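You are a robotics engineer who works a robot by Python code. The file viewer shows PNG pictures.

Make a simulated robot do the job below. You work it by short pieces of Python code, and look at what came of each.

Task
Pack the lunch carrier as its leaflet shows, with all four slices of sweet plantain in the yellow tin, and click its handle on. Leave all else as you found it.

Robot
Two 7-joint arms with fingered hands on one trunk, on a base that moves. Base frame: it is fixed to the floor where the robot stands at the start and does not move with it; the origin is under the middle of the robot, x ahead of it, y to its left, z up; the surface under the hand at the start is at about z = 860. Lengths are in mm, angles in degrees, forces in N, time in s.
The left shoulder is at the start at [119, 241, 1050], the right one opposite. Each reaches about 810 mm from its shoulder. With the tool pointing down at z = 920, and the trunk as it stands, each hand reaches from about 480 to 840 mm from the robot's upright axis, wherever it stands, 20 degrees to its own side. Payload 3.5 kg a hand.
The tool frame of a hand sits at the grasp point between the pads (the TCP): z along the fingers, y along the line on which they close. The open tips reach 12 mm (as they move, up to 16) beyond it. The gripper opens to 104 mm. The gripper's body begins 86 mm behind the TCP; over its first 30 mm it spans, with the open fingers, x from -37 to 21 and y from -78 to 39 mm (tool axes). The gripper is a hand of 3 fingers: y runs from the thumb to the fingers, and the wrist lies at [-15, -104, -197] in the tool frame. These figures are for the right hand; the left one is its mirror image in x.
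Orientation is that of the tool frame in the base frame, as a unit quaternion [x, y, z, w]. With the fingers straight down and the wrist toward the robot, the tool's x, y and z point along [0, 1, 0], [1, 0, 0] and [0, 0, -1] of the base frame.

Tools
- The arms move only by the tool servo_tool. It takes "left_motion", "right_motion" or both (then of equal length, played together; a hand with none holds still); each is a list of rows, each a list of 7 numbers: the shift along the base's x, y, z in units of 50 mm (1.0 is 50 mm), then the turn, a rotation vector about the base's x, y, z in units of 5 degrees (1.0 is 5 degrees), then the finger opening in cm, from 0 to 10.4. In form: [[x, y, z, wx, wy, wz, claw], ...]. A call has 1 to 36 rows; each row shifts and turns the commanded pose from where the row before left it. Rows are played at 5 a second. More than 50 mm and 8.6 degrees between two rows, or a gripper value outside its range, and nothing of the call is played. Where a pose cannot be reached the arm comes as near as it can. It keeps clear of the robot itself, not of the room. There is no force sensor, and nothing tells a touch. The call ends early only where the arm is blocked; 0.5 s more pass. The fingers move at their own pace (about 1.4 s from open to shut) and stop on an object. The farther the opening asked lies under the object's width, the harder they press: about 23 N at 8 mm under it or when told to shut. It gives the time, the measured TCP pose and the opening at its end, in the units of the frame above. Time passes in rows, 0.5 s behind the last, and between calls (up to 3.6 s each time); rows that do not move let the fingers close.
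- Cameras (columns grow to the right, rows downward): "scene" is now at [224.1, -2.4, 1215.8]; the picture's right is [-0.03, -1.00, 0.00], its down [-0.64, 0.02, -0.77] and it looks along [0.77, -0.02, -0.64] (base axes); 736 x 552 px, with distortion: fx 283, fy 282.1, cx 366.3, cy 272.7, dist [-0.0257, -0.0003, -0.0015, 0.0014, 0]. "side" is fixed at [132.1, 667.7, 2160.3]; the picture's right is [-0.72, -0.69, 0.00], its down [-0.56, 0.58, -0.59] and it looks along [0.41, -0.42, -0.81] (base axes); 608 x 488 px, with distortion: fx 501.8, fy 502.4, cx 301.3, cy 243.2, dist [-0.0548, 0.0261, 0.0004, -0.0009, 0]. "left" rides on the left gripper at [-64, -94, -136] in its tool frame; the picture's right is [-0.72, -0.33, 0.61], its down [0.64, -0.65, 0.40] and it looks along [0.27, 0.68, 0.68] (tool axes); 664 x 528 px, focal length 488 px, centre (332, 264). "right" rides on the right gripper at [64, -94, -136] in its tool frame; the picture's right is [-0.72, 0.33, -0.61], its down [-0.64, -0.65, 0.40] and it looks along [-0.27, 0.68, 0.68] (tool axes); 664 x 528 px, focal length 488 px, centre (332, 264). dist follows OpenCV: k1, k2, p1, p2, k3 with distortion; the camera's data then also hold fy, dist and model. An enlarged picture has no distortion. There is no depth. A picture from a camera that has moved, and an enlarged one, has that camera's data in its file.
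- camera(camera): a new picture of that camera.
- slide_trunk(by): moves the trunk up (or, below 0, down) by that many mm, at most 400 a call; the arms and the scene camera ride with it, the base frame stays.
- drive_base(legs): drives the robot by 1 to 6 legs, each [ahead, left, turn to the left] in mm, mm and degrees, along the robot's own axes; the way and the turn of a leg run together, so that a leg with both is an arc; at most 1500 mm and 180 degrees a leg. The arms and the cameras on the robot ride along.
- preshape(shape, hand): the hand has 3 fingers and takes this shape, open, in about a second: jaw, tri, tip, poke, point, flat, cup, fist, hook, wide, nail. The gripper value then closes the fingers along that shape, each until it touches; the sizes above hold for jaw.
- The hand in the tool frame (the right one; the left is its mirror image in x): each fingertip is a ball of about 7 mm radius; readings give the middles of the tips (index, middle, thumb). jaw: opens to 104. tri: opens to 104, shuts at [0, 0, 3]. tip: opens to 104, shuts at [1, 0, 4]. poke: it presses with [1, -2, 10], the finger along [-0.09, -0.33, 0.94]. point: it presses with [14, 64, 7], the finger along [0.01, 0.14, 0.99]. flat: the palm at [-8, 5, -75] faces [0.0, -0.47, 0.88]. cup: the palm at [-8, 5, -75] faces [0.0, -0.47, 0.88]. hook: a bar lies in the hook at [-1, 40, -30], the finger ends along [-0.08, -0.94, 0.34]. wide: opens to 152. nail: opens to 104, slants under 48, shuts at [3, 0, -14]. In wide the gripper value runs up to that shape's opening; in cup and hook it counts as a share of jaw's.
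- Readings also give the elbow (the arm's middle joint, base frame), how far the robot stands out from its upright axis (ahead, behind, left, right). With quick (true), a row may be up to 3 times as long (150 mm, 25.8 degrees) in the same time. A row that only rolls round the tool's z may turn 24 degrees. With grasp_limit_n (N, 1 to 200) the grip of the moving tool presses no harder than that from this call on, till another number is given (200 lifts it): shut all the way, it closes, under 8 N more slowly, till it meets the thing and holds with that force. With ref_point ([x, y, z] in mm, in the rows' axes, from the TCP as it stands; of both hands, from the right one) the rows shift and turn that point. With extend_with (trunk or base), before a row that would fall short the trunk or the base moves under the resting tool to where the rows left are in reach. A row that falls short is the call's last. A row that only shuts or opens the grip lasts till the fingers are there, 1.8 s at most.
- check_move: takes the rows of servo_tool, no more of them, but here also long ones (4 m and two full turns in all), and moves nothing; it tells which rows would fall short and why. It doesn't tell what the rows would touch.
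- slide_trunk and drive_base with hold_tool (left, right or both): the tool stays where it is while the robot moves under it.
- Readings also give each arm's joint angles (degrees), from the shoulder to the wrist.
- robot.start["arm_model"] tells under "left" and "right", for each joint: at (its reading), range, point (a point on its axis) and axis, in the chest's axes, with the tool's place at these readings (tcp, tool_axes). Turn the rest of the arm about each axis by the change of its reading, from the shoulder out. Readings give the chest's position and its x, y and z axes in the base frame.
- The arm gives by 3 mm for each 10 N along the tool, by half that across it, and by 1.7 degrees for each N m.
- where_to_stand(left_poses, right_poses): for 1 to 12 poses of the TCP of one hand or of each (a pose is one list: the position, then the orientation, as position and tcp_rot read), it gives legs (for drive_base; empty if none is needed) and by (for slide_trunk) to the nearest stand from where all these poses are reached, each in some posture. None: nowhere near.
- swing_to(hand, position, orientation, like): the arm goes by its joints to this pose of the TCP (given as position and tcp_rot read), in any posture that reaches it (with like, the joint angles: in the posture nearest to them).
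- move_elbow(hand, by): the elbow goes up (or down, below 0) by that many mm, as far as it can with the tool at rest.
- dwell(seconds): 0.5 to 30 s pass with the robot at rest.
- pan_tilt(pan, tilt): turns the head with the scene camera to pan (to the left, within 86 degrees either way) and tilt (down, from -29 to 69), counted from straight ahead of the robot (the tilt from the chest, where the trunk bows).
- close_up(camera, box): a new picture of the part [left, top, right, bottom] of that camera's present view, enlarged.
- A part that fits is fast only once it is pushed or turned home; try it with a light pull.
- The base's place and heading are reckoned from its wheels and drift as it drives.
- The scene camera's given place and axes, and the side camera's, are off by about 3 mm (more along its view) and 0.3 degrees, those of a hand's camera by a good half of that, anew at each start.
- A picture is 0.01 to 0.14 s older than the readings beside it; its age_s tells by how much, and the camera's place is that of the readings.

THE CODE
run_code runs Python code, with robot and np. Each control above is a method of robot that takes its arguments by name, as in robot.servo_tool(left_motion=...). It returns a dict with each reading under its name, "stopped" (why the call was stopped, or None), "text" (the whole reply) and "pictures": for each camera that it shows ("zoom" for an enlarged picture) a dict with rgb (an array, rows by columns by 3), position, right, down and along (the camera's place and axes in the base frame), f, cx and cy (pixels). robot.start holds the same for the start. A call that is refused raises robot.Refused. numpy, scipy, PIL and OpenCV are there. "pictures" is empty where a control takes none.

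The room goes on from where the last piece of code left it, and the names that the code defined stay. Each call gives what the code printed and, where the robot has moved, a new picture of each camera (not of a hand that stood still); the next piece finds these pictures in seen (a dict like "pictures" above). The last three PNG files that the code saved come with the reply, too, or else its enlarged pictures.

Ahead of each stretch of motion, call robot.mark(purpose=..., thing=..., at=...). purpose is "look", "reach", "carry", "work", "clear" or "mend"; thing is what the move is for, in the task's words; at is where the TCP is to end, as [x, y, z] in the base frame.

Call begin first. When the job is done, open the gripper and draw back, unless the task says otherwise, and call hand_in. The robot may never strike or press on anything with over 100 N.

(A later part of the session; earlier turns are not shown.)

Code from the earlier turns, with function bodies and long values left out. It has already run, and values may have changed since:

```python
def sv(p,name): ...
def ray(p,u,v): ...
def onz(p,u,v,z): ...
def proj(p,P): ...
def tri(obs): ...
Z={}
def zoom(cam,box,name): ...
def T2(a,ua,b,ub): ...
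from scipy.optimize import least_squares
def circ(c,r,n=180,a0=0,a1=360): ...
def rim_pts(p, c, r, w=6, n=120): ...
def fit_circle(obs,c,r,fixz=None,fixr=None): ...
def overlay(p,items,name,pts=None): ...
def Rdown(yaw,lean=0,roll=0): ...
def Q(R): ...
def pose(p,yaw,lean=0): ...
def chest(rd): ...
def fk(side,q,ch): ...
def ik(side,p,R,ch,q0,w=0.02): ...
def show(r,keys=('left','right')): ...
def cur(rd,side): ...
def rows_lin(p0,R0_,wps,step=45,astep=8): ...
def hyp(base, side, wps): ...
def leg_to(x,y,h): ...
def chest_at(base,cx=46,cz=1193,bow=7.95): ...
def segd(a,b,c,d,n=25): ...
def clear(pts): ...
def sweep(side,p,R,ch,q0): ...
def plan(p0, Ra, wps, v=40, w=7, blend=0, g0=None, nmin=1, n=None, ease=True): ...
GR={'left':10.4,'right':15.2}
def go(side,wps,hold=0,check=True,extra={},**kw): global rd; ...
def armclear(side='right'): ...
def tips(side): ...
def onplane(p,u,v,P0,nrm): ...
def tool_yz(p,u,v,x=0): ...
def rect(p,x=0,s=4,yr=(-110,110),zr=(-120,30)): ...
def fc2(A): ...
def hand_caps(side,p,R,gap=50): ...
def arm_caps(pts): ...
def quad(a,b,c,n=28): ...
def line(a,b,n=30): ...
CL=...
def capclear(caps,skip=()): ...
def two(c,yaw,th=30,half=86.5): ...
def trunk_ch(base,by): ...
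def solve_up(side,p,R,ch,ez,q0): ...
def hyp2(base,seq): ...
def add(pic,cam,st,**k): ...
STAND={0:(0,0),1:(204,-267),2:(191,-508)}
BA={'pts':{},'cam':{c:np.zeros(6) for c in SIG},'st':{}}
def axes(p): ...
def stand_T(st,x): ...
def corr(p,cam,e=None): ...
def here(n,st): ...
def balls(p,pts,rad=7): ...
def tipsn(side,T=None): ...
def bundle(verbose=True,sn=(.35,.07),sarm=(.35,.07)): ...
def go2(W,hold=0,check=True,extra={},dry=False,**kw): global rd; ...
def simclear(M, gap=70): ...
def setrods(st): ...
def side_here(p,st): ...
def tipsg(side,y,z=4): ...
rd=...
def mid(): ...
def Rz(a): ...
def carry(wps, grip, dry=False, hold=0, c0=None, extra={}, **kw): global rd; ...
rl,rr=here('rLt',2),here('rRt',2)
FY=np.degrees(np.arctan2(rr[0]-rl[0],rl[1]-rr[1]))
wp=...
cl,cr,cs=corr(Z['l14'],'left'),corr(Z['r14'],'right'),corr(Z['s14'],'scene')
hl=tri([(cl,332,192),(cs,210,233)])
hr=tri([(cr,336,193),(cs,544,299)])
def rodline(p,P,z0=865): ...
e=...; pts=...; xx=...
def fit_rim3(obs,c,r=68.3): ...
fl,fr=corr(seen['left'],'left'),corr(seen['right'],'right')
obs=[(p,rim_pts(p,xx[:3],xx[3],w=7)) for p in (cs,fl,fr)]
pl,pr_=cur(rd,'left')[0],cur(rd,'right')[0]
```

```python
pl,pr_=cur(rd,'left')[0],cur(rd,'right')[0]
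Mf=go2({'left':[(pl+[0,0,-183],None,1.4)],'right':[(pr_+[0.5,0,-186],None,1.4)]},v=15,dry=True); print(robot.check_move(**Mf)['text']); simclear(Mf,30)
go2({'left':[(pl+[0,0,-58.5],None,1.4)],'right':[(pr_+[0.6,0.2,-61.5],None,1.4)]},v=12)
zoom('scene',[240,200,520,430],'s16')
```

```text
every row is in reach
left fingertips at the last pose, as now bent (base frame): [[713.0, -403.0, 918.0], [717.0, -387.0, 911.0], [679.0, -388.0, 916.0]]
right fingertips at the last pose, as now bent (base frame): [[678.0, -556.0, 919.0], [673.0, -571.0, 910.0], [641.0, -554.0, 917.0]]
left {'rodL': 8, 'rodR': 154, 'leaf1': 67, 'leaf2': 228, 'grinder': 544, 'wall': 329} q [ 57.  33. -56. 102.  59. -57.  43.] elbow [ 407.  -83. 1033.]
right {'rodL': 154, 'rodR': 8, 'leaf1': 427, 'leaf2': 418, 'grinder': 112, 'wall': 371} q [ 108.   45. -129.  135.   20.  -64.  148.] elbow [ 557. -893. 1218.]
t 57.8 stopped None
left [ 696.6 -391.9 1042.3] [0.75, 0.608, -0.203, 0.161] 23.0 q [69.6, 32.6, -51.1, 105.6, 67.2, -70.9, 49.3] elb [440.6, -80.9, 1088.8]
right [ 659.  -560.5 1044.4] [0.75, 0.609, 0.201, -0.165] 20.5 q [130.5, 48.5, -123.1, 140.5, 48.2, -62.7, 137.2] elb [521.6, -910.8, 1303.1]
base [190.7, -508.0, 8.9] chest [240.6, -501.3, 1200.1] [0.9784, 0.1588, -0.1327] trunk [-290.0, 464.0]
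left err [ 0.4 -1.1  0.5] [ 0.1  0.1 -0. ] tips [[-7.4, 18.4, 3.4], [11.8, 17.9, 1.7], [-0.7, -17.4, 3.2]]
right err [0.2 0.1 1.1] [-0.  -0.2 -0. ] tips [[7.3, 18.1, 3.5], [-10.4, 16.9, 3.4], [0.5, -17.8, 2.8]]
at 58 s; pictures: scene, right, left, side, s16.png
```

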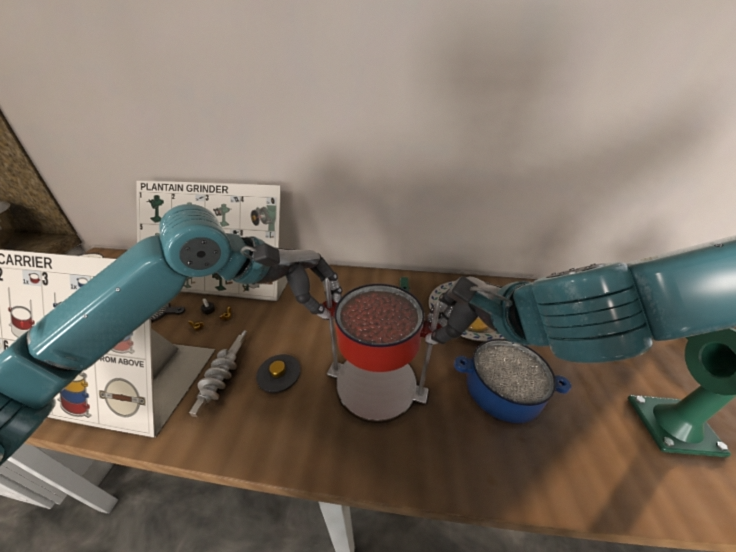

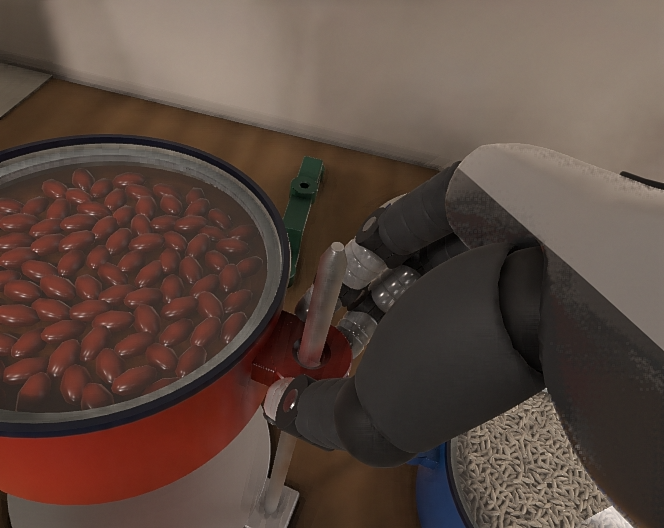

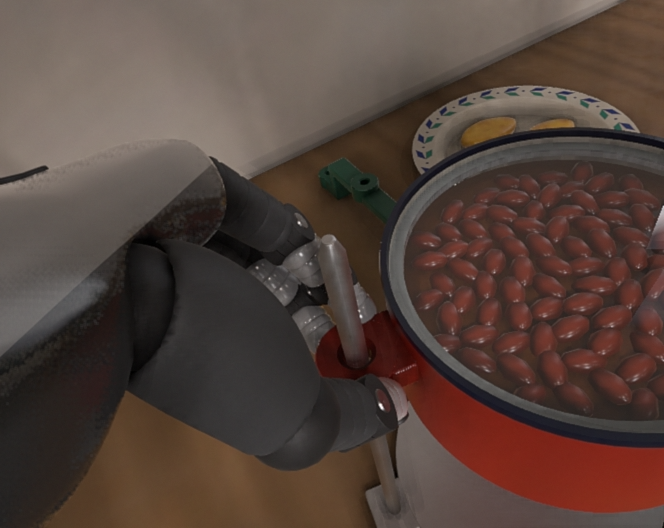

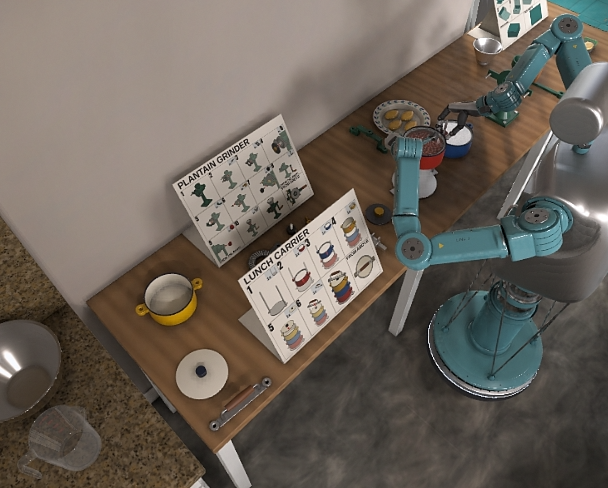

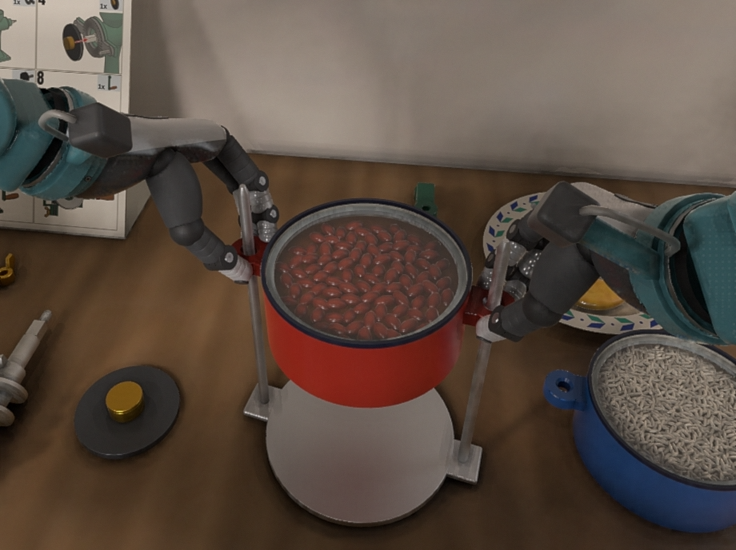

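```python
pl,pr_=cur(rd,'left')[0],cur(rd,'right')[0]
go2({'left':[([pl[0]-0.3,pl[1]+0.4,916.3],None,1.4)],'right':[([pr_[0]+0.3,pr_[1]+0.2,917],None,1.4)]},v=14)
zoom('scene',[260,260,500,450],'s17'); zoom('side',[375,135,455,210],'d17')
```

```text
t 60.3 stopped None
left [ 697.8 -392.4  919. ] [0.75, 0.608, -0.201, 0.164] 23.0 q [57.8, 33.5, -56.5, 102.0, 59.1, -57.1, 44.0] elb [411.2, -82.6, 1029.1]
right [ 660.1 -561.6  920.3] [0.749, 0.61, 0.202, -0.164] 20.0 q [102.0, 48.6, -120.8, 136.1, 20.9, -67.0, 141.5] elb [546.8, -906.9, 1190.8]
base [190.7, -508.0, 8.9] chest [241.4, -500.6, 1191.8] [0.9777, 0.1587, -0.1374] trunk [-290.0, 464.0]
left err [ 1.5 -0.9  2.7] [-0.1 -0.4  0.1] tips [[-6.6, 18.4, 2.5], [11.8, 17.9, 1.7], [-0.7, -17.4, 3.2]]
right err [ 0.8 -1.3  3.3] [-0.  -0.2  0.1] tips [[6.4, 19.5, 3.8], [-10.4, 16.9, 3.4], [0.5, -17.8, 2.8]]
at 60 s; pictures: scene, right, left, side, s17.png, d17.png
```

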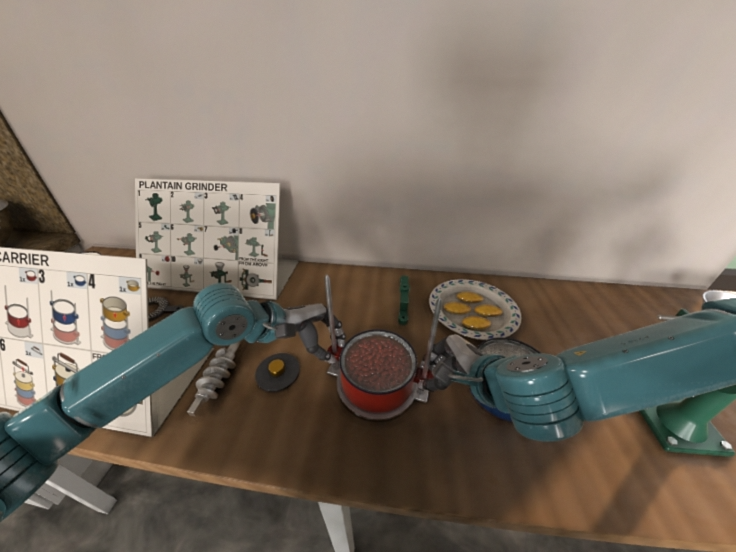

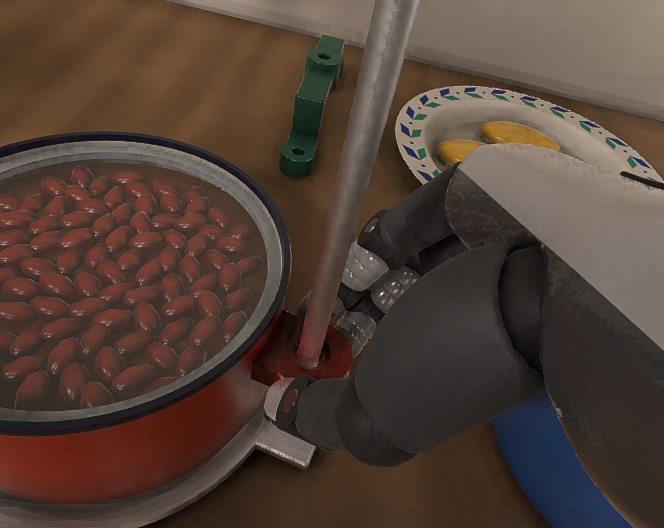

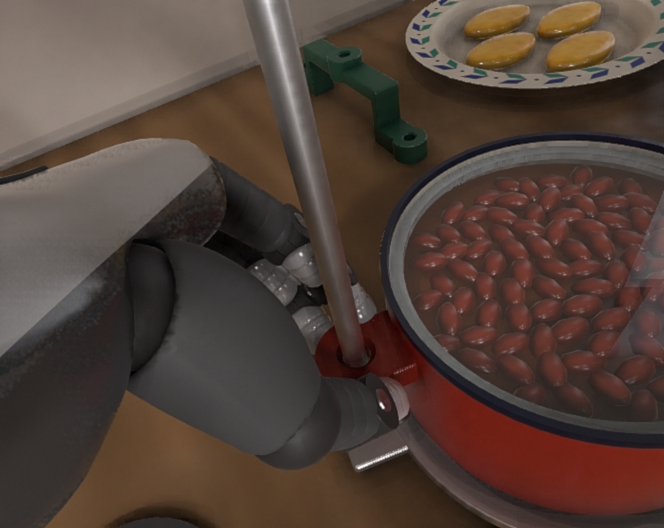

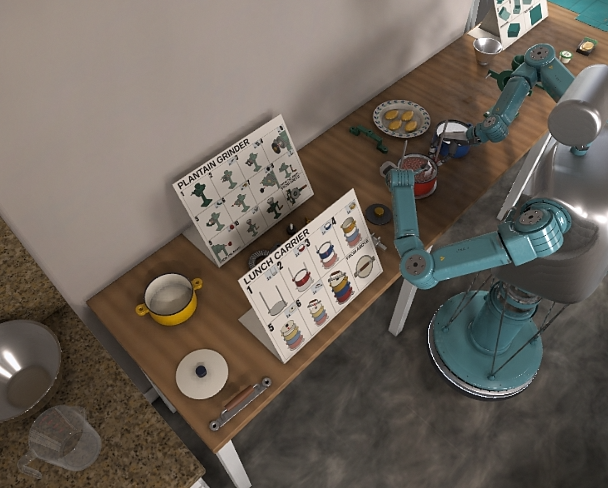

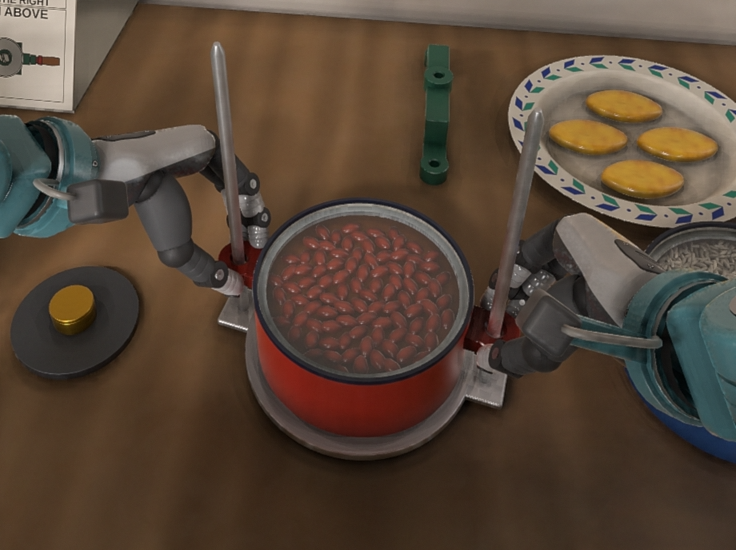

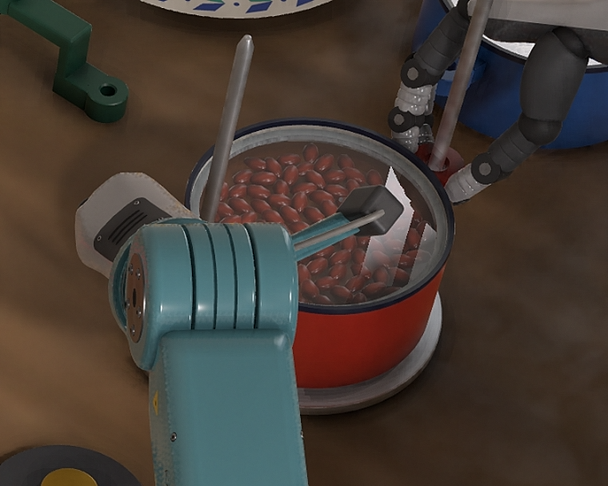

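```python
cs=corr(Z['s17'],'scene'); xx=np.array([678,-475,934,68.3])
for w in (8,4): pts=rim_pts(cs,xx[:3],xx[3],w=w); xx,e=fit_circle([(cs,pts)],xx[:3],xx[3],fixr=68.4)
print('red rim',xx,e,len(pts),'rod base z',here('rLb',2))
bl,br=here('bL',2),here('bR',2); BC=(bl+br)/2; BY=np.degrees(np.arctan2(br[0]-bl[0],bl[1]-br[1])); print(bl,br,BC,BY)
print('edge',onz(corr(seen['scene'],'scene'),560,530,860),onz(corr(seen['scene'],'scene'),300,494,860))
CL['grinder']=(np.r_[line((650,-1030,860),(650,-1040,1080)),line((590,-1015,1010),(730,-1005,1010))],45)
CL['pins']=(np.r_[line((583,-972,1008),(583,-1010,1008),8),line((738,-960,1012),(738,-1000,1012),8)],5)
base=(100,-620,-5); chh=trunk_ch(base,140)
qL=np.array([70,35,-55,105,65,-65,45.]); qR=np.array([95,45,-90,110,60,-60,90.])
def rep(T,sides=('left','right'),back=(0,50)):
    for s in sides:
        h={}
        for bk in back:
            for k,v in capclear(hand_caps(s,T[s][0]-T[s][1][:,2]*bk,T[s][1],52)).items(): h[k]=min(h.get(k,999),v)
        q,e,pp=solve_up(s,*T[s],chh,1120,qL if s=='left' else qR)
        print('  ',s,'hand',min(h.items(),key=lambda a:a[1]),'arm',min(capclear(arm_caps(pp)).items(),key=lambda a:a[1]),round(e),q.round(),pp[3].round())
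print('as it stands'); rep(two([BC[0],BC[1],911.5],BY),('right',))
for c,y in (([590,-720],BY),([575,-720],BY),([600,-725],5),([585,-725],5),([610,-735],12)):
    print(c,y); rep(two([*c,911.5],y))
print('frame'); rep(two([678,-475,1170],-12.2),back=(0,)); rep(two([678,-475,980],-12.2),back=(0,))
```

```text
red rim [ 678.3 -476.5  934.6   68.4] 0.0975440276380013 110 rod base z [ 696.1 -391.3  868. ]
[ 702.7 -636.4  914.8] [ 673.5 -806.2  914.8] [ 688.1 -721.3  914.8] -9.754121033411044
edge [ 474.1 -737.3  860. ] [ 482.6 -377.   860. ]
as it stands
   right hand ('grinder', 38) arm ('grinder', 41) 0 [ 79.  47. -86.  99.  49. -42.  82.] [  347. -1085.  1120.]
[590, -720] -9.754121033411044
   left hand ('rodR', -5) arm ('rodR', 102) 0 [ 82.  39. -94. 113.  37. -49.  97.] [ 448. -240. 1120.]
   right hand ('pins', 62) arm ('grinder', 103) 0 [ 74.  59. -86. 123.  35. -48.  96.] [  294. -1123.  1120.]
[575, -720] -9.754121033411044
   left hand ('rodR', 7) arm ('rodR', 116) 0 [ 82.  40. -94. 116.  35. -50. 100.] [ 446. -237. 1120.]
   right hand ('pins', 64) arm ('grinder', 114) 0 [ 73.  61. -86. 127.  33. -49.  98.] [  285. -1128.  1120.]
[600, -725] 5
   left hand ('rodR', 15) arm ('rodR', 136) 0 [ 83.  35. -97. 119.  26. -65. 120.] [ 459. -261. 1120.]
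   right hand ('grinder', 27) arm ('grinder', 44) 0 [ 75.  56. -83. 108.  63. -37.  59.] [  307. -1115.  1120.]
[585, -725] 5
   left hand ('rodR', 28) arm ('rodR', 151) 0 [ 83.  35. -98. 122.  25. -68. 122.] [ 458. -260. 1120.]
   right hand ('grinder', 32) arm ('grinder', 53) 0 [ 74.  58. -83. 112.  61. -37.  61.] [  297. -1121.  1120.]
[610, -735] 12
   left hand ('rodR', 26) arm ('rodR', 145) 0 [ 84.  30. -99. 119.  25. -74. 129.] [ 469. -287. 1120.]
   right hand ('grinder', 5) arm ('grinder', 13) 0 [ 76.  53. -82.  98.  83. -36.  35.] [  321. -1106.  1120.]
frame
   left hand ('rodL', 57) arm ('leaf1', 161) 0 [  74.   38.  -13.   85.   70. -100.   27.] [ 439. -226. 1120.]
   right hand ('rodR', 56) arm ('grinder', 168) 0 [  83.  -10.  -40.   86.   28. -102.   75.] [ 445. -823. 1135.]
   left hand ('rodL', 18) arm ('leaf1', 112) 0 [ 66.  62. -55.  91.  90. -52.  23.] [ 363. -147. 1120.]
   right hand ('rodR', 16) arm ('grinder', 110) 0 [ 83.   9. -82.  92.  37. -70. 104.] [ 442. -910. 1120.]
at 60 s; pictures: none, as the robot has not moved
```

```python
robot.mark(purpose='clear',thing='red tin',at=[690,-620,1010])
rd=robot.servo_tool(left_motion=[[0,0,0.03,0,0,0,5.2]],right_motion=[[0,0,0.03,0,0,0,5.2]]); GR.update(left=5.2,right=5.2)
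(pl,Rl),(pr_,Rr)=cur(rd,'left'),cur(rd,'right')
W={'left':[(pl-Rl[:,2]*45+Rz(FY)@[0,25,0],Rl,5.6),([600,-325,1010],Rdown(4,0,-30),5.6)],'right':[(pr_-Rr[:,2]*45+Rz(FY)@[0,-25,0],Rr,5.6),([692,-630,1010],Rdown(0,0,30),5.6)]}
M=go2(W,dry=True,blend=20,v=30); simclear(M,52)
go2(W,blend=20,v=30)
robot.mark(purpose='reach',thing='blue tin',at=[673,-807,911])
L=leg_to(105,-595,-5); print(L)
```

```text
left {'rodL': 17, 'rodR': 164, 'leaf1': 57, 'leaf2': 213, 'grinder': 559, 'wall': 316, 'pins': 555} q [ 55.  55. -45. 137.  55. -72.  75.] elbow [ 338.   -6. 1075.]
right {'rodL': 163, 'rodR': 19, 'leaf1': 435, 'leaf2': 423, 'grinder': 96, 'wall': 329, 'pins': 135} q [ 124.   69. -123.  132.   53.  -44.   99.] elbow [ 465. -986. 1233.]
t 63.5 stopped None
left [ 598.9 -321.8 1008. ] [0.658, 0.707, -0.176, 0.189] 54.4 q [53.6, 55.3, -46.1, 136.6, 54.0, -70.2, 74.7] elb [329.3, -4.5, 1083.1]
right [ 692.2 -630.1 1011. ] [0.684, 0.682, 0.185, -0.18] 54.5 q [121.5, 69.3, -122.4, 131.9, 51.3, -43.9, 100.1] elb [465.8, -986.3, 1237.6]
base [190.6, -508.0, 8.9] chest [241.4, -502.3, 1200.0] [0.9785, 0.1588, -0.1316] trunk [-290.0, 464.0]
left err [-1.1  3.2 -2. ] [0.1 0.  0.1] tips [[-6.5, 35.1, 4.2], [11.4, 35.7, 4.4], [0.1, -35.9, 3.1]]
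right err [ 0.2 -0.1  1. ] [-0.1 -0.3 -0.3] tips [[5.6, 33.6, 4.1], [-11.1, 34.9, 4.3], [0.4, -34.5, 2.8]]
[-88.72823668877734, -84.24331498275612, -13.9]
at 63 s; pictures: scene, right, left, side
```

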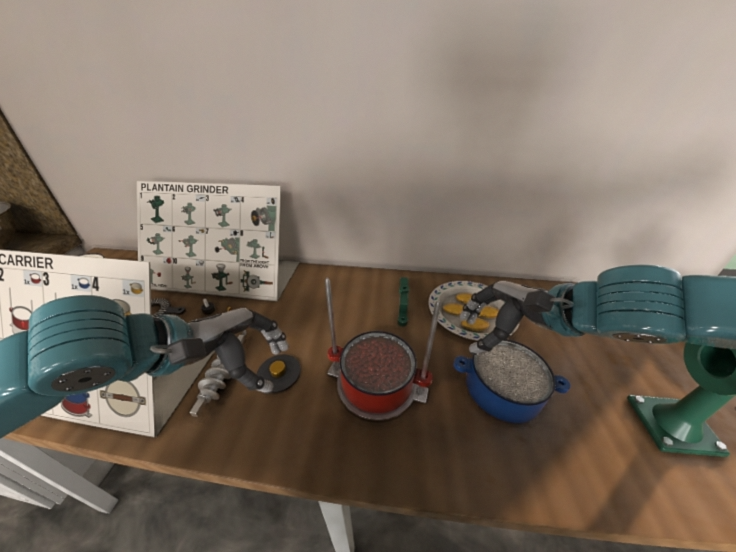

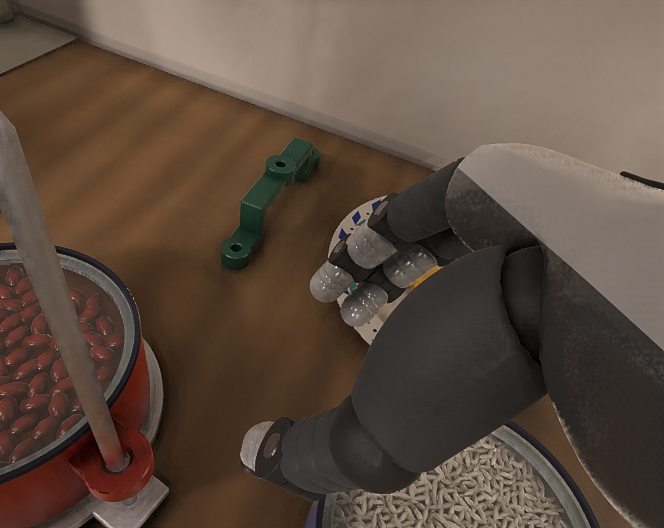

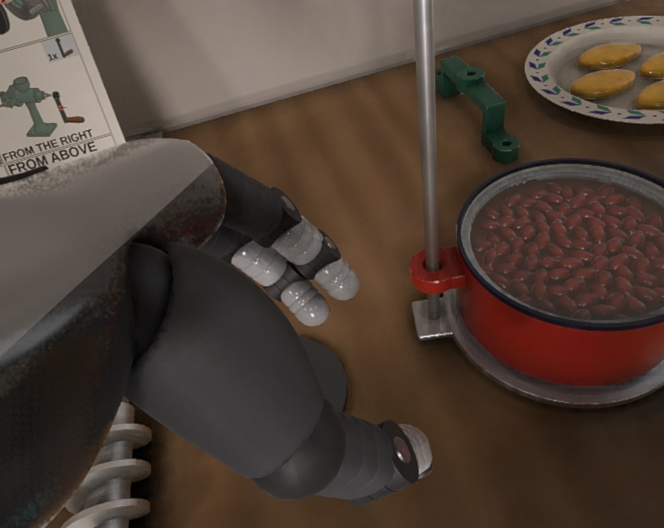

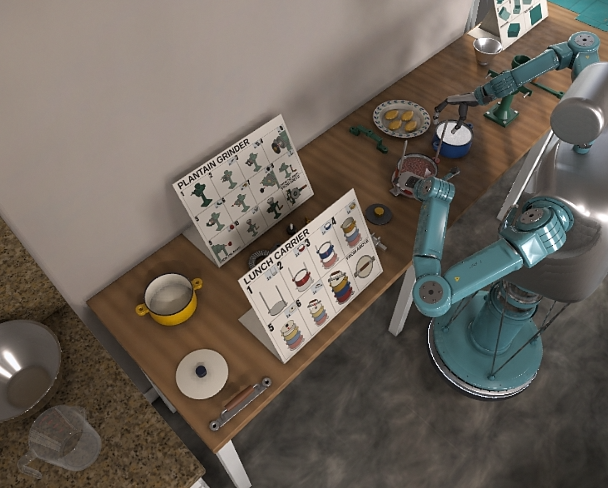

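```python
def drive_clear(legs,n=12,gap=60,extra_caps=[]):
    b=np.array(rd['robot x, y, heading'],float); b0=b.copy(); caps=list(extra_caps)
    for s in('left','right'):
        caps+=arm_caps(fk(s,rd[s+'_joint angles'],chest(rd))[2])+hand_caps(s,*cur(rd,s),gap)
    worst={}
    for leg in legs:
        for i in range(n):
            d=Rz(b[2]+leg[2]/n/2)@[leg[0]/n,leg[1]/n,0]; b+=[d[0],d[1],leg[2]/n]
            Rr=Rz(b[2]-b0[2]); T=lambda P:Rr@(P-[b0[0],b0[1],0])+[b[0],b[1],0]
            for k,v in capclear([(T(a),T(c),r) for a,c,r in caps]).items(): worst[k]=min(worst.get(k,999),v)
    print(worst,b); return min(worst.values())
if drive_clear([L])>20:
    rd=robot.drive_base(legs=[L]); show(rd)
    zoom('scene',[200,200,560,470],'s18')
```

```text
{'rodL': 45, 'rodR': 62, 'leaf1': 151, 'leaf2': 307, 'grinder': 73, 'wall': 336, 'pins': 76} [ 105. -595.   -5.]
t 65.0 stopped None
left [ 545.  -511.2 1007.7] [0.739, 0.622, -0.197, 0.166] 54.4 q [53.7, 55.2, -46.2, 136.5, 54.0, -70.2, 74.6] elb [362.5, -138.2, 1080.6]
right [ 564.6 -832.1 1010.9] [0.761, 0.595, 0.205, -0.157] 54.5 q [121.5, 69.3, -122.3, 132.0, 51.2, -43.9, 100.3] elb [262.1, -1123.9, 1237.9]
base [108.3, -595.4, -4.6] chest [155.8, -599.9, 1199.8] [0.9884, -0.0769, -0.1312] trunk [-295.0, 459.0]
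at 65 s; pictures: scene, right, left, side, s18.png
```

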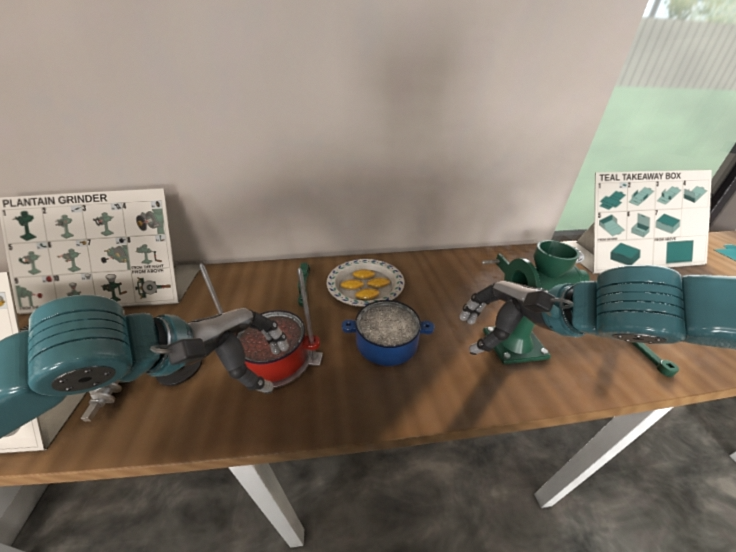

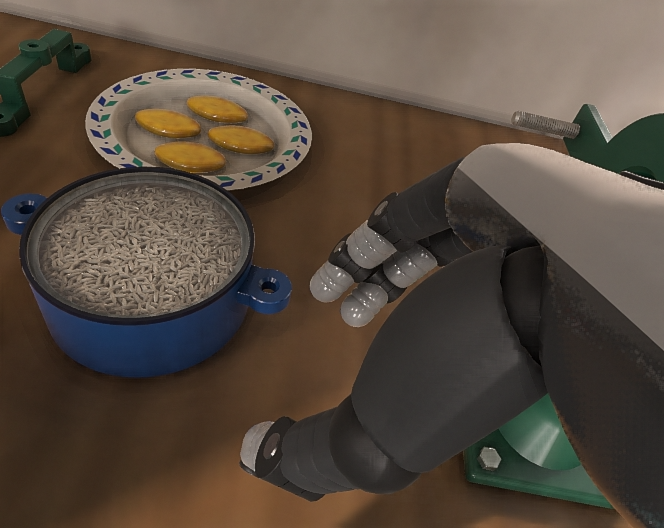

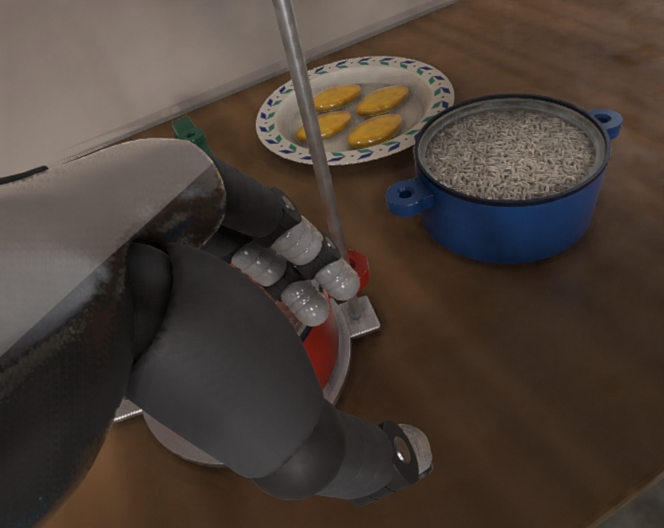

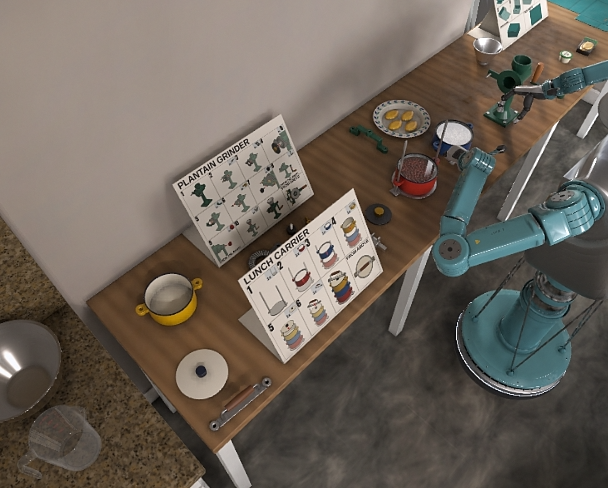

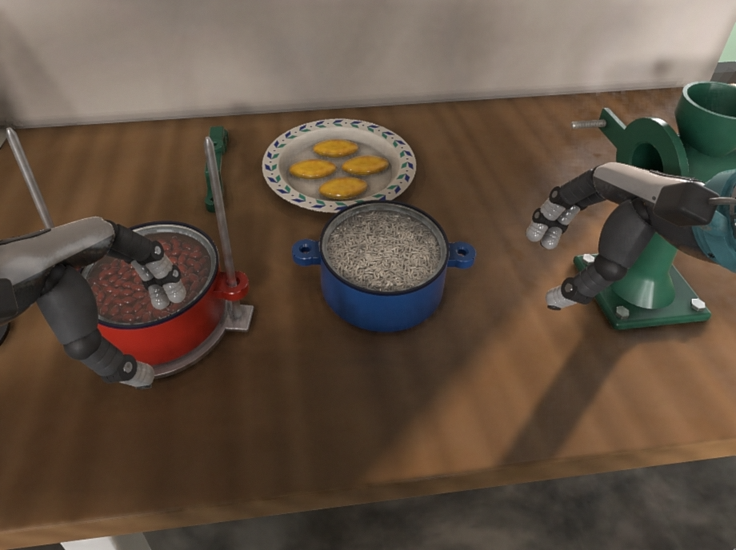

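```python
zoom('scene',[290,255,445,375],'s19'); zoom('right',[0,130,310,380],'r19'); zoom('left',[370,70,640,280],'l19')
```

```text
at 65 s; pictures: s19.png, r19.png, l19.png
```

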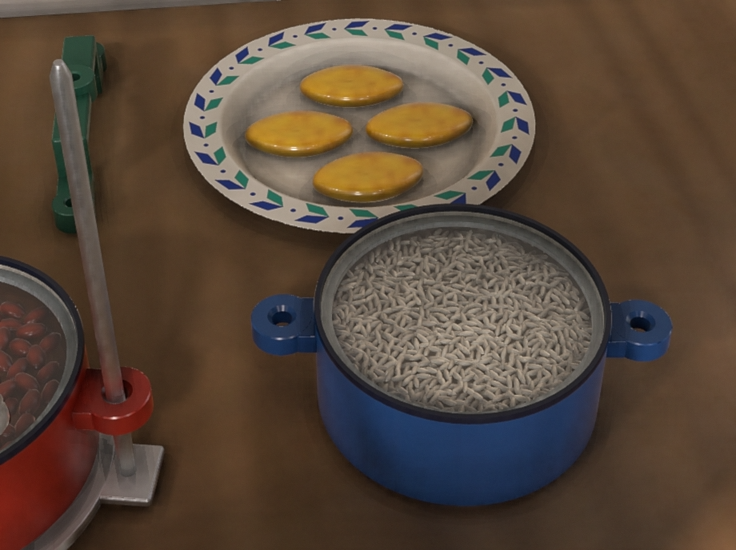

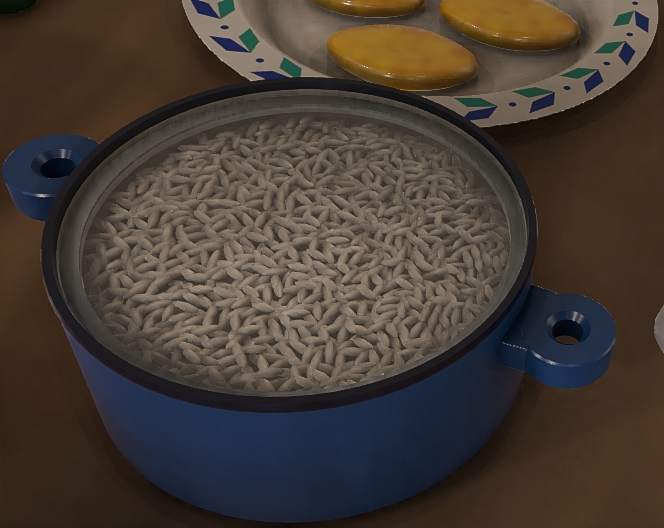

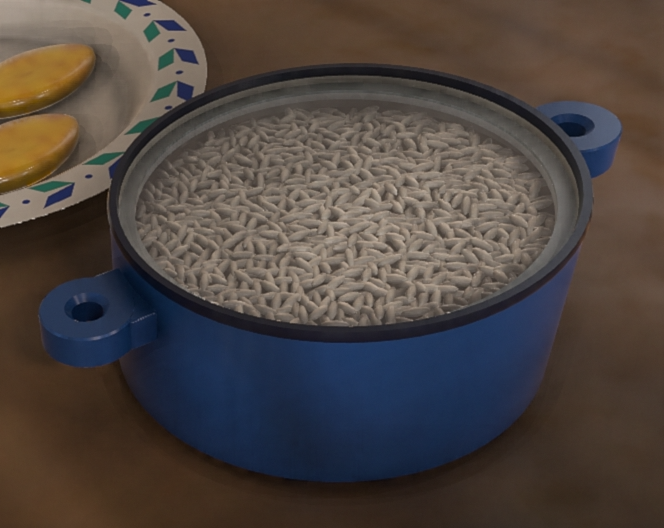

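```python
STAND[3]=(108,-595)
add('s19','scene',3,bL=(282,315),bR=(642,319),rRt=(59,62),rRb=(127,470)); add('r19','right',3,bL=(56,163),bR=(568,327)); add('l19','left',3,bL=(87,307),bR=(572,125)); add('s18','scene',3,rLt=(10,129))
bundle(sn=(.6,.12),sarm=(.7,.12)); setrods(3)
bl,br=here('bL',3),here('bR',3); BC=(bl+br)/2; BY=np.degrees(np.arctan2(br[0]-bl[0],bl[1]-br[1])); print(bl,br,BC,BY,here('rLt',3),here('rRt',3))
fr=corr(seen['right'],'right'); print('far pin',tri([(fr,516,119),(corr(Z['s18'],'scene'),575,124)]))
Tb=two([BC[0],BC[1],911.5],BY,half=86.5)
pg,Rg=Tb['right']
wp=[(pg-Rg[:,2]*55+Rz(BY)@[-15,0,0],Rg,5.6),(pg-Rg[:,2]*38,Rg,5.6)]
M=go2({'right':wp},dry=True,blend=15,v=25); simclear(M,56); print(capclear(hand_caps('right',pg,Rg,50)))
```

```text
cost 48.2 rms 0.63 spacing 172.1 bad [('s2_frame', 'gf', [2.5, -0.6])]
known [[0.4, 0.5], [-0.3, 1.3], [0.7, 0.4], [0.5, 0.3], [-0.0, 0.4], [0.6, 1.0], [1.6, -0.9], [1.1, -0.2], [-0.6, -0.1], [0.5, 0.1], [0.1, -1.1], [-0.3, -0.3], [-0.5, -0.1], [-0.3, 0.2], [-0.6, 0.2], [-1.1, 0.0], [-0.6, -1.1], [0.6, 0.1]]
{'scene': [-1.21, 3.36, 2.98, 0.35, -0.34, -0.12], 'side': [-0.16, -0.38, 3.26, -0.12, -0.09, 0.19], 'left': [-1.38, 0.49, 2.87, -0.12, -0.06, -0.02], 'right': [0.88, 0.73, 0.39, -0.07, 0.03, -0.02]} {1: [-1.27, 3.05, 0.44], 2: [0.02, 3.55, 0.51], 3: [-0.12, 2.91, 0.33]}
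[ 703.6 -634.8  914.9] [ 675.5 -804.7  915.1] [ 689.5 -719.8  915. ] -9.404329149164118 [ 696.4 -389.6 1100.4] [ 660.3 -557.7 1100.4]
far pin (array([ 716.5, -922.3, 1042.2]), [1.4, 1.4])
right {'rodL': 417, 'rodR': 245, 'leaf1': 692, 'leaf2': 655, 'grinder': 39, 'wall': 346, 'pins': 44} q [ 110.   50. -124.  102.   56.  -25.   92.] elbow [  351. -1072.  1226.]
{'rodL': 398, 'rodR': 227, 'leaf1': 671, 'leaf2': 633, 'grinder': 44, 'wall': 345, 'pins': 44}
at 65 s; pictures: none, as the robot has not moved
```

```python
def moveframe(p,cam,st_from,st_to):
    q=corr(p,cam)
    R1,t1=(np.eye(3),np.zeros(3)) if st_from==0 else stand_T(st_from,BA['st'][st_from]); R2,t2=stand_T(st_to,BA['st'][st_to])
    Rr=R2.T@R1; q.update(position=R2.T@(R1@q['position']+t1-t2),right=Rr@q['right'],down=Rr@q['down'],along=Rr@q['along']); return q
dg,sg=moveframe(Z['d_grind'],'side',0,3),moveframe(Z['s9g'],'scene',2,3)
print(tri([(dg,114,206),(sg,425,127),(fr,516,119),(corr(Z['s18'],'scene'),575,124)]))
print(tri([(dg,114,206),(sg,425,127)]),tri([(dg,271,284),(sg,676,377)]))
print('flange',tri([(dg,213,226),(sg,611,238)]))
print('base corners',[onz(corr(Z['s18'],'scene'),*uv,868) for uv in((575,257),(615,324),(710,316))])
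zoom('scene',[470,225,610,375],'s20'); zoom('side',[470,45,560,135],'d20')
```

```text
(array([ 719.5, -923.6, 1040.1]), [0.1, 0.9, 1.0, 1.9])
(array([ 719.1, -922.6, 1040.2]), [0.5, 0.5]) (array([ 564. , -919. , 1039.9]), [1.0, 1.0])
flange (array([ 641.4, -959.2, 1039.4]), [0.1, 0.1])
base corners [array([ 690. , -954.4,  868. ]), array([ 594.5, -951. ,  868. ]), array([  589.7, -1056.7,   868. ])]
at 65 s; pictures: s20.png, d20.png
```

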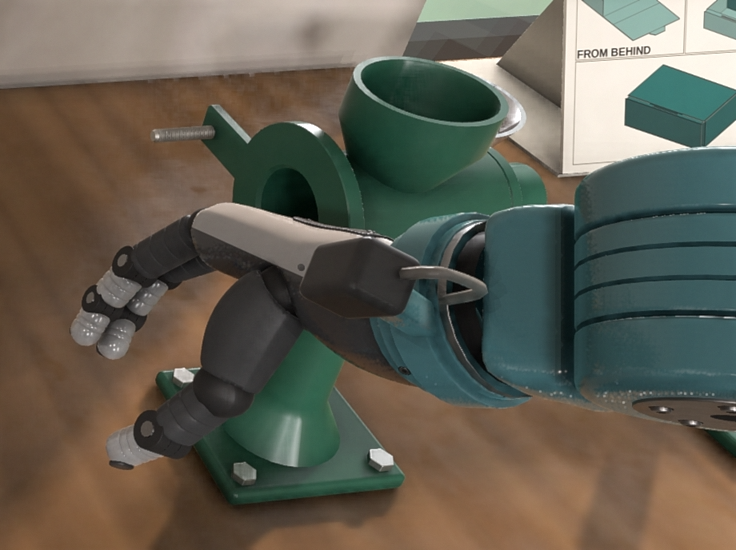

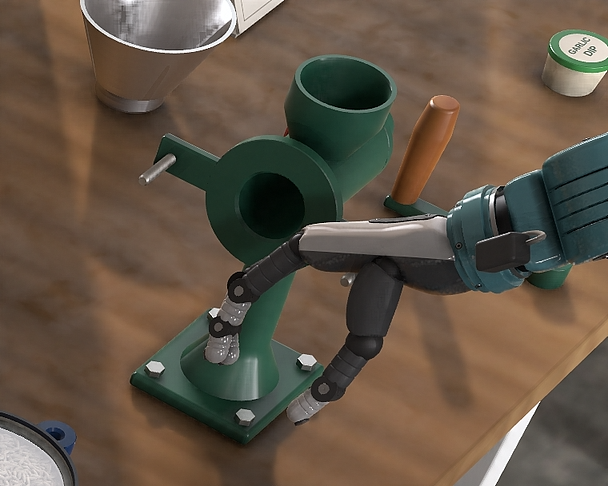

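```python
a_=np.linspace(0,2*np.pi,24)
CL['grinder']=(np.r_[line((641,-1005,870),(641,-1005,1040)),line((641,-985,1040),(641,-1080,1040)),line((641,-1015,1040),(641,-1015,1125))],42)
CL['pins']=(np.r_[line((564,-919,1040),(564,-960,1040),8),line((719,-923,1040),(719,-962,1040),8),line((548,-963,1040),(735,-966,1040)),np.stack([641+50*np.cos(a_),np.full(24,-964),1040+50*np.sin(a_)],1)],8)
print('now',capclear(hand_caps('right',*cur(rd,'right'),55)))
res=[]
for x in (556,566,576):
    for y in (-640,-660,-680,-700):
        for yw in (-12,-6,0,6):
            T=two([x,y,911.5],yw); m=[]
            for s in T:
                m.append(min(min(capclear(hand_caps(s,T[s][0]-T[s][1][:,2]*bk,T[s][1],52),('wall','leaf1','leaf2')).values()) for bk in (0,35)))
            res.append((min(m),x,y,yw,m))
res.sort(reverse=True)
for r in res[:14]: print(r)
for th in (0,8,15):
    p,R=two([BC[0],BC[1],911.5],BY,th=th)['right']; print(th,[capclear(hand_caps('right',p-R[:,2]*bk,R,52),('wall','leaf1','leaf2','rodL')) for bk in(0,40)])
```

```text
now {'rodL': 441, 'rodR': 269, 'leaf1': 705, 'leaf2': 713, 'grinder': 59, 'wall': 456, 'pins': 14}
(49, 556, -640, 6, [52, 49])
(43, 566, -640, 6, [43, 44])
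(42, 556, -640, 0, [42, 66])
(41, 556, -660, 0, [41, 52])
(39, 556, -680, 0, [41, 39])
(34, 556, -660, 6, [50, 34])
(33, 576, -640, 6, [33, 39])
(32, 566, -640, 0, [32, 60])
(31, 566, -660, 0, [31, 45])
(31, 566, -680, 0, [31, 31])
(31, 556, -640, -6, [31, 85])
(29, 556, -660, -6, [29, 71])
(29, 556, -700, 0, [41, 29])
(29, 556, -700, -6, [29, 42])
0 [{'rodR': 155, 'grinder': 94, 'pins': 67}, {'rodR': 155, 'grinder': 101, 'pins': 73}]
8 [{'rodR': 174, 'grinder': 76, 'pins': 46}, {'rodR': 180, 'grinder': 77, 'pins': 56}]
15 [{'rodR': 192, 'grinder': 59, 'pins': 26}, {'rodR': 202, 'grinder': 57, 'pins': 35}]
at 65 s; pictures: none, as the robot has not moved
```

```python
rl,rr=here('rLt',3),here('rRt',3); FC=(rl+rr)/2; FY=np.degrees(np.arctan2(rr[0]-rl[0],rl[1]-rr[1])); print(FC,FY)
def stack(ztop): CL['stack']=(np.concatenate([circ([FC[0],FC[1],z],70,60) for z in np.arange(ztop,865,-12)]+[circ([P[0],P[1],ztop-15],14,16) for P in(rl,rr)]),1)
stack(935)
for c,yw in (([560,-652],3),([558,-662],2),([556,-672],2),([556,-660],6)):
    T=two([*c,911.5],yw); print(c,yw,[[min(capclear(hand_caps(s,T[s][0]-T[s][1][:,2]*bk,T[s][1],52),('wall','leaf1','leaf2')).items(),key=lambda a:a[1]) for bk in(0,35)] for s in T])
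pg,Rg=two([BC[0],BC[1],911.5],BY,th=8,half=87.5)['right']
wp=[([600,-812,1005],Rdown(-12,0,14),5.4),(pg-Rg[:,2]*50,Rg,5.4),(pg,Rg,5.0)]
M=go2({'right':wp},dry=True,blend=20,v=25); simclear(M,54); print(robot.check_move(**M)['text'])
```

```text
[ 678.3 -473.6 1100.4] -12.112353630513766
[560, -652] 3 [[('stack', 15), ('stack', 22)], [('pins', 56), ('pins', 46)]]
[558, -662] 2 [[('stack', 21), ('stack', 27)], [('pins', 53), ('pins', 43)]]
[556, -672] 2 [[('stack', 30), ('stack', 32)], [('pins', 47), ('pins', 37)]]
[556, -660] 6 [[('stack', 26), ('stack', 31)], [('pins', 44), ('pins', 34)]]
right {'rodL': 346, 'rodR': 175, 'leaf1': 616, 'leaf2': 634, 'grinder': 61, 'wall': 342, 'pins': 22, 'stack': 208} q [ 109.   36. -124.  100.   52.  -47.   94.] elbow [  401. -1017.  1233.]
every row is in reach
right fingertips at the last pose, as now bent (base frame): [[710.0, -805.0, 909.0], [709.0, -822.0, 907.0], [641.0, -800.0, 909.0]]
at 65 s; pictures: scene, side
```

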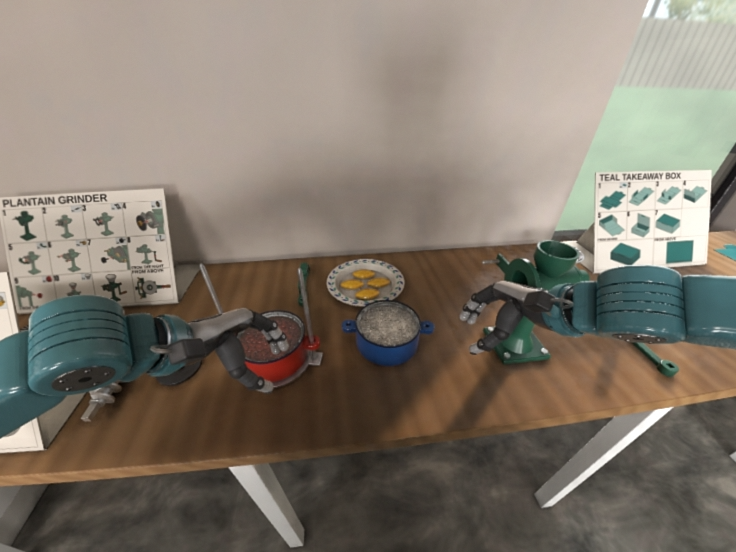

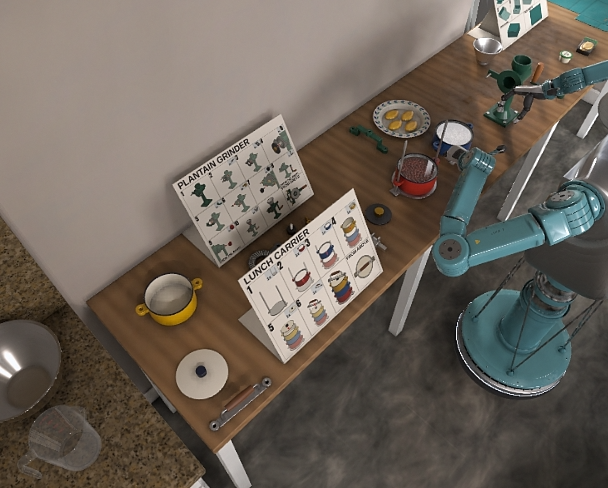

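```python
robot.mark(purpose='reach',thing='blue tin',at=pg.round().tolist())
go('right',wp,blend=20,v=22); print(capclear(arm_caps(fk('right',rd['right_joint angles'],chest(rd))[2])))
zoom('right',[200,230,460,470],'r21')
print(onz(corr(seen['right'],'right'),*proj(corr(seen['right'],'right'),br)[0],915),proj(corr(Z['r21'],'right'),br))
```

```text
t 67.4 stopped None
right [ 675.7 -807.5  912. ] [0.76, 0.646, 0.054, -0.045] 50.0 q [109.6, 36.1, -123.8, 99.9, 52.6, -46.4, 93.1] elb [399.7, -1020.1, 1232.0]
base [108.0, -595.7, -4.6] chest [157.3, -599.9, 1197.6] [0.9879, -0.0772, -0.1342] trunk [-295.0, 459.0]
rows 10 target [ 675.2 -806.1  911.5] tips [[6.0, 33.5, 3.9], [-11.3, 31.5, 4.1], [0.1, -31.7, 3.8]]
{'rodL': 415, 'rodR': 244, 'leaf1': 685, 'leaf2': 715, 'grinder': 85, 'wall': 469, 'pins': 53, 'stack': 290}
[ 675.6 -804.7  915. ] [[285.  268.7]]
at 67 s; pictures: scene, right, side, r21.png
```

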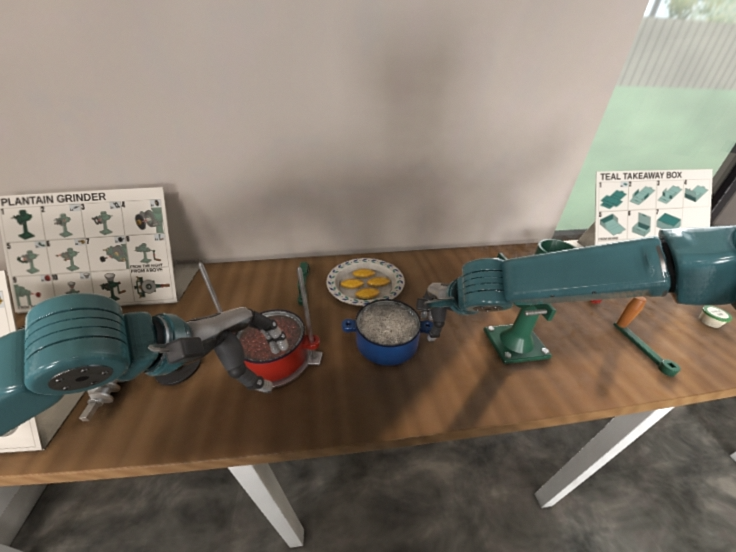

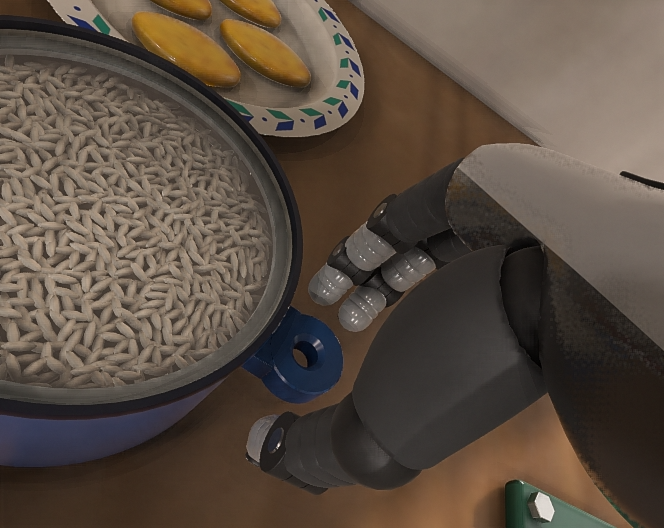

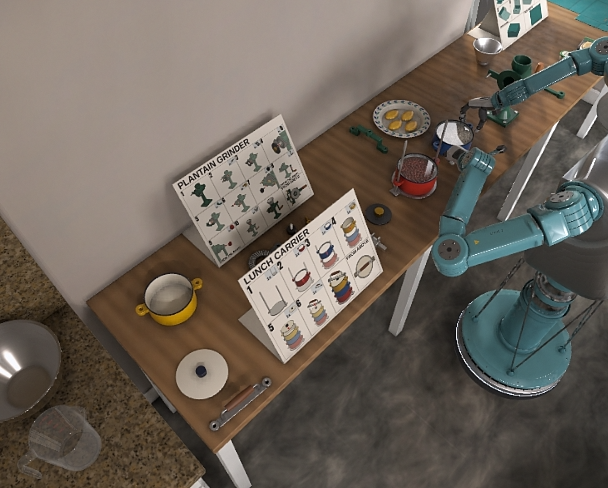

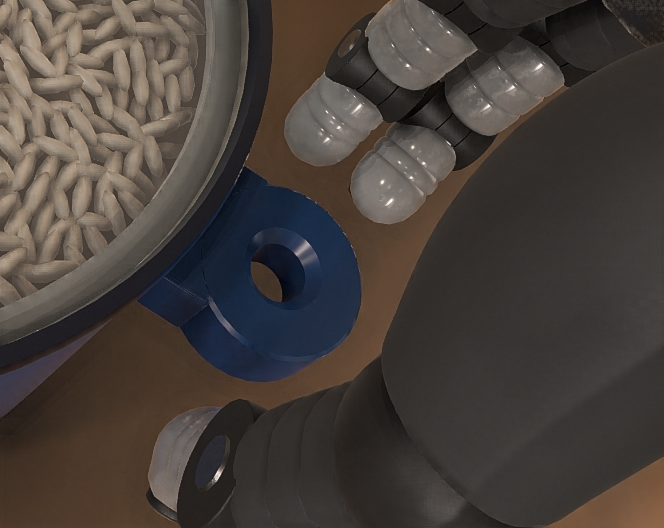

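```python
rd=robot.servo_tool(right_motion=[[0,0.015,0,0,0,0,3.2],[0,0,0,0,0,0,1.5]]); GR['right']=1.5; show(rd,('right',))
robot.mark(purpose='carry',thing='blue tin',at=[560,-755,912])
p0,Ra=cur(rd,'right'); off=p0-np.array([BC[0],BC[1],p0[2]])
wp=[(np.array([*c,p0[2]])+Rz(y-BY)@off,Rz(y-BY)@Ra,1.5) for c,y in(((605,-708),-4),((558,-668),2))]
go('right',wp,blend=25,v=17)
zoom('scene',[270,310,440,450],'s22'); zoom('right',[200,230,460,470],'r22')
```

```text
t 69.5 stopped None
right [ 675.8 -807.   913.4] [0.76, 0.646, 0.054, -0.044] 19.6 q [109.5, 36.0, -123.7, 99.9, 52.5, -46.6, 93.4] elb [402.8, -1018.8, 1232.6]
base [108.0, -595.7, -4.6] chest [157.2, -599.9, 1197.6] [0.988, -0.0772, -0.1341] trunk [-295.0, 459.0]
t 71.9 stopped None
right [ 563.2 -755.7  911.9] [0.694, 0.717, 0.052, -0.048] 20.2 q [110.3, 40.9, -123.9, 125.9, 39.1, -55.9, 103.1] elb [384.3, -1039.9, 1233.7]
base [108.0, -595.7, -4.6] chest [157.6, -600.2, 1197.5] [0.9878, -0.0772, -0.135] trunk [-295.0, 459.0]
rows 10 target [ 561.8 -756.2  913.4] tips [[7.1, 18.1, 5.4], [-11.7, 15.4, 3.3], [0.9, -19.1, 2.8]]
at 72 s; pictures: scene, right, side, s22.png, r22.png
```

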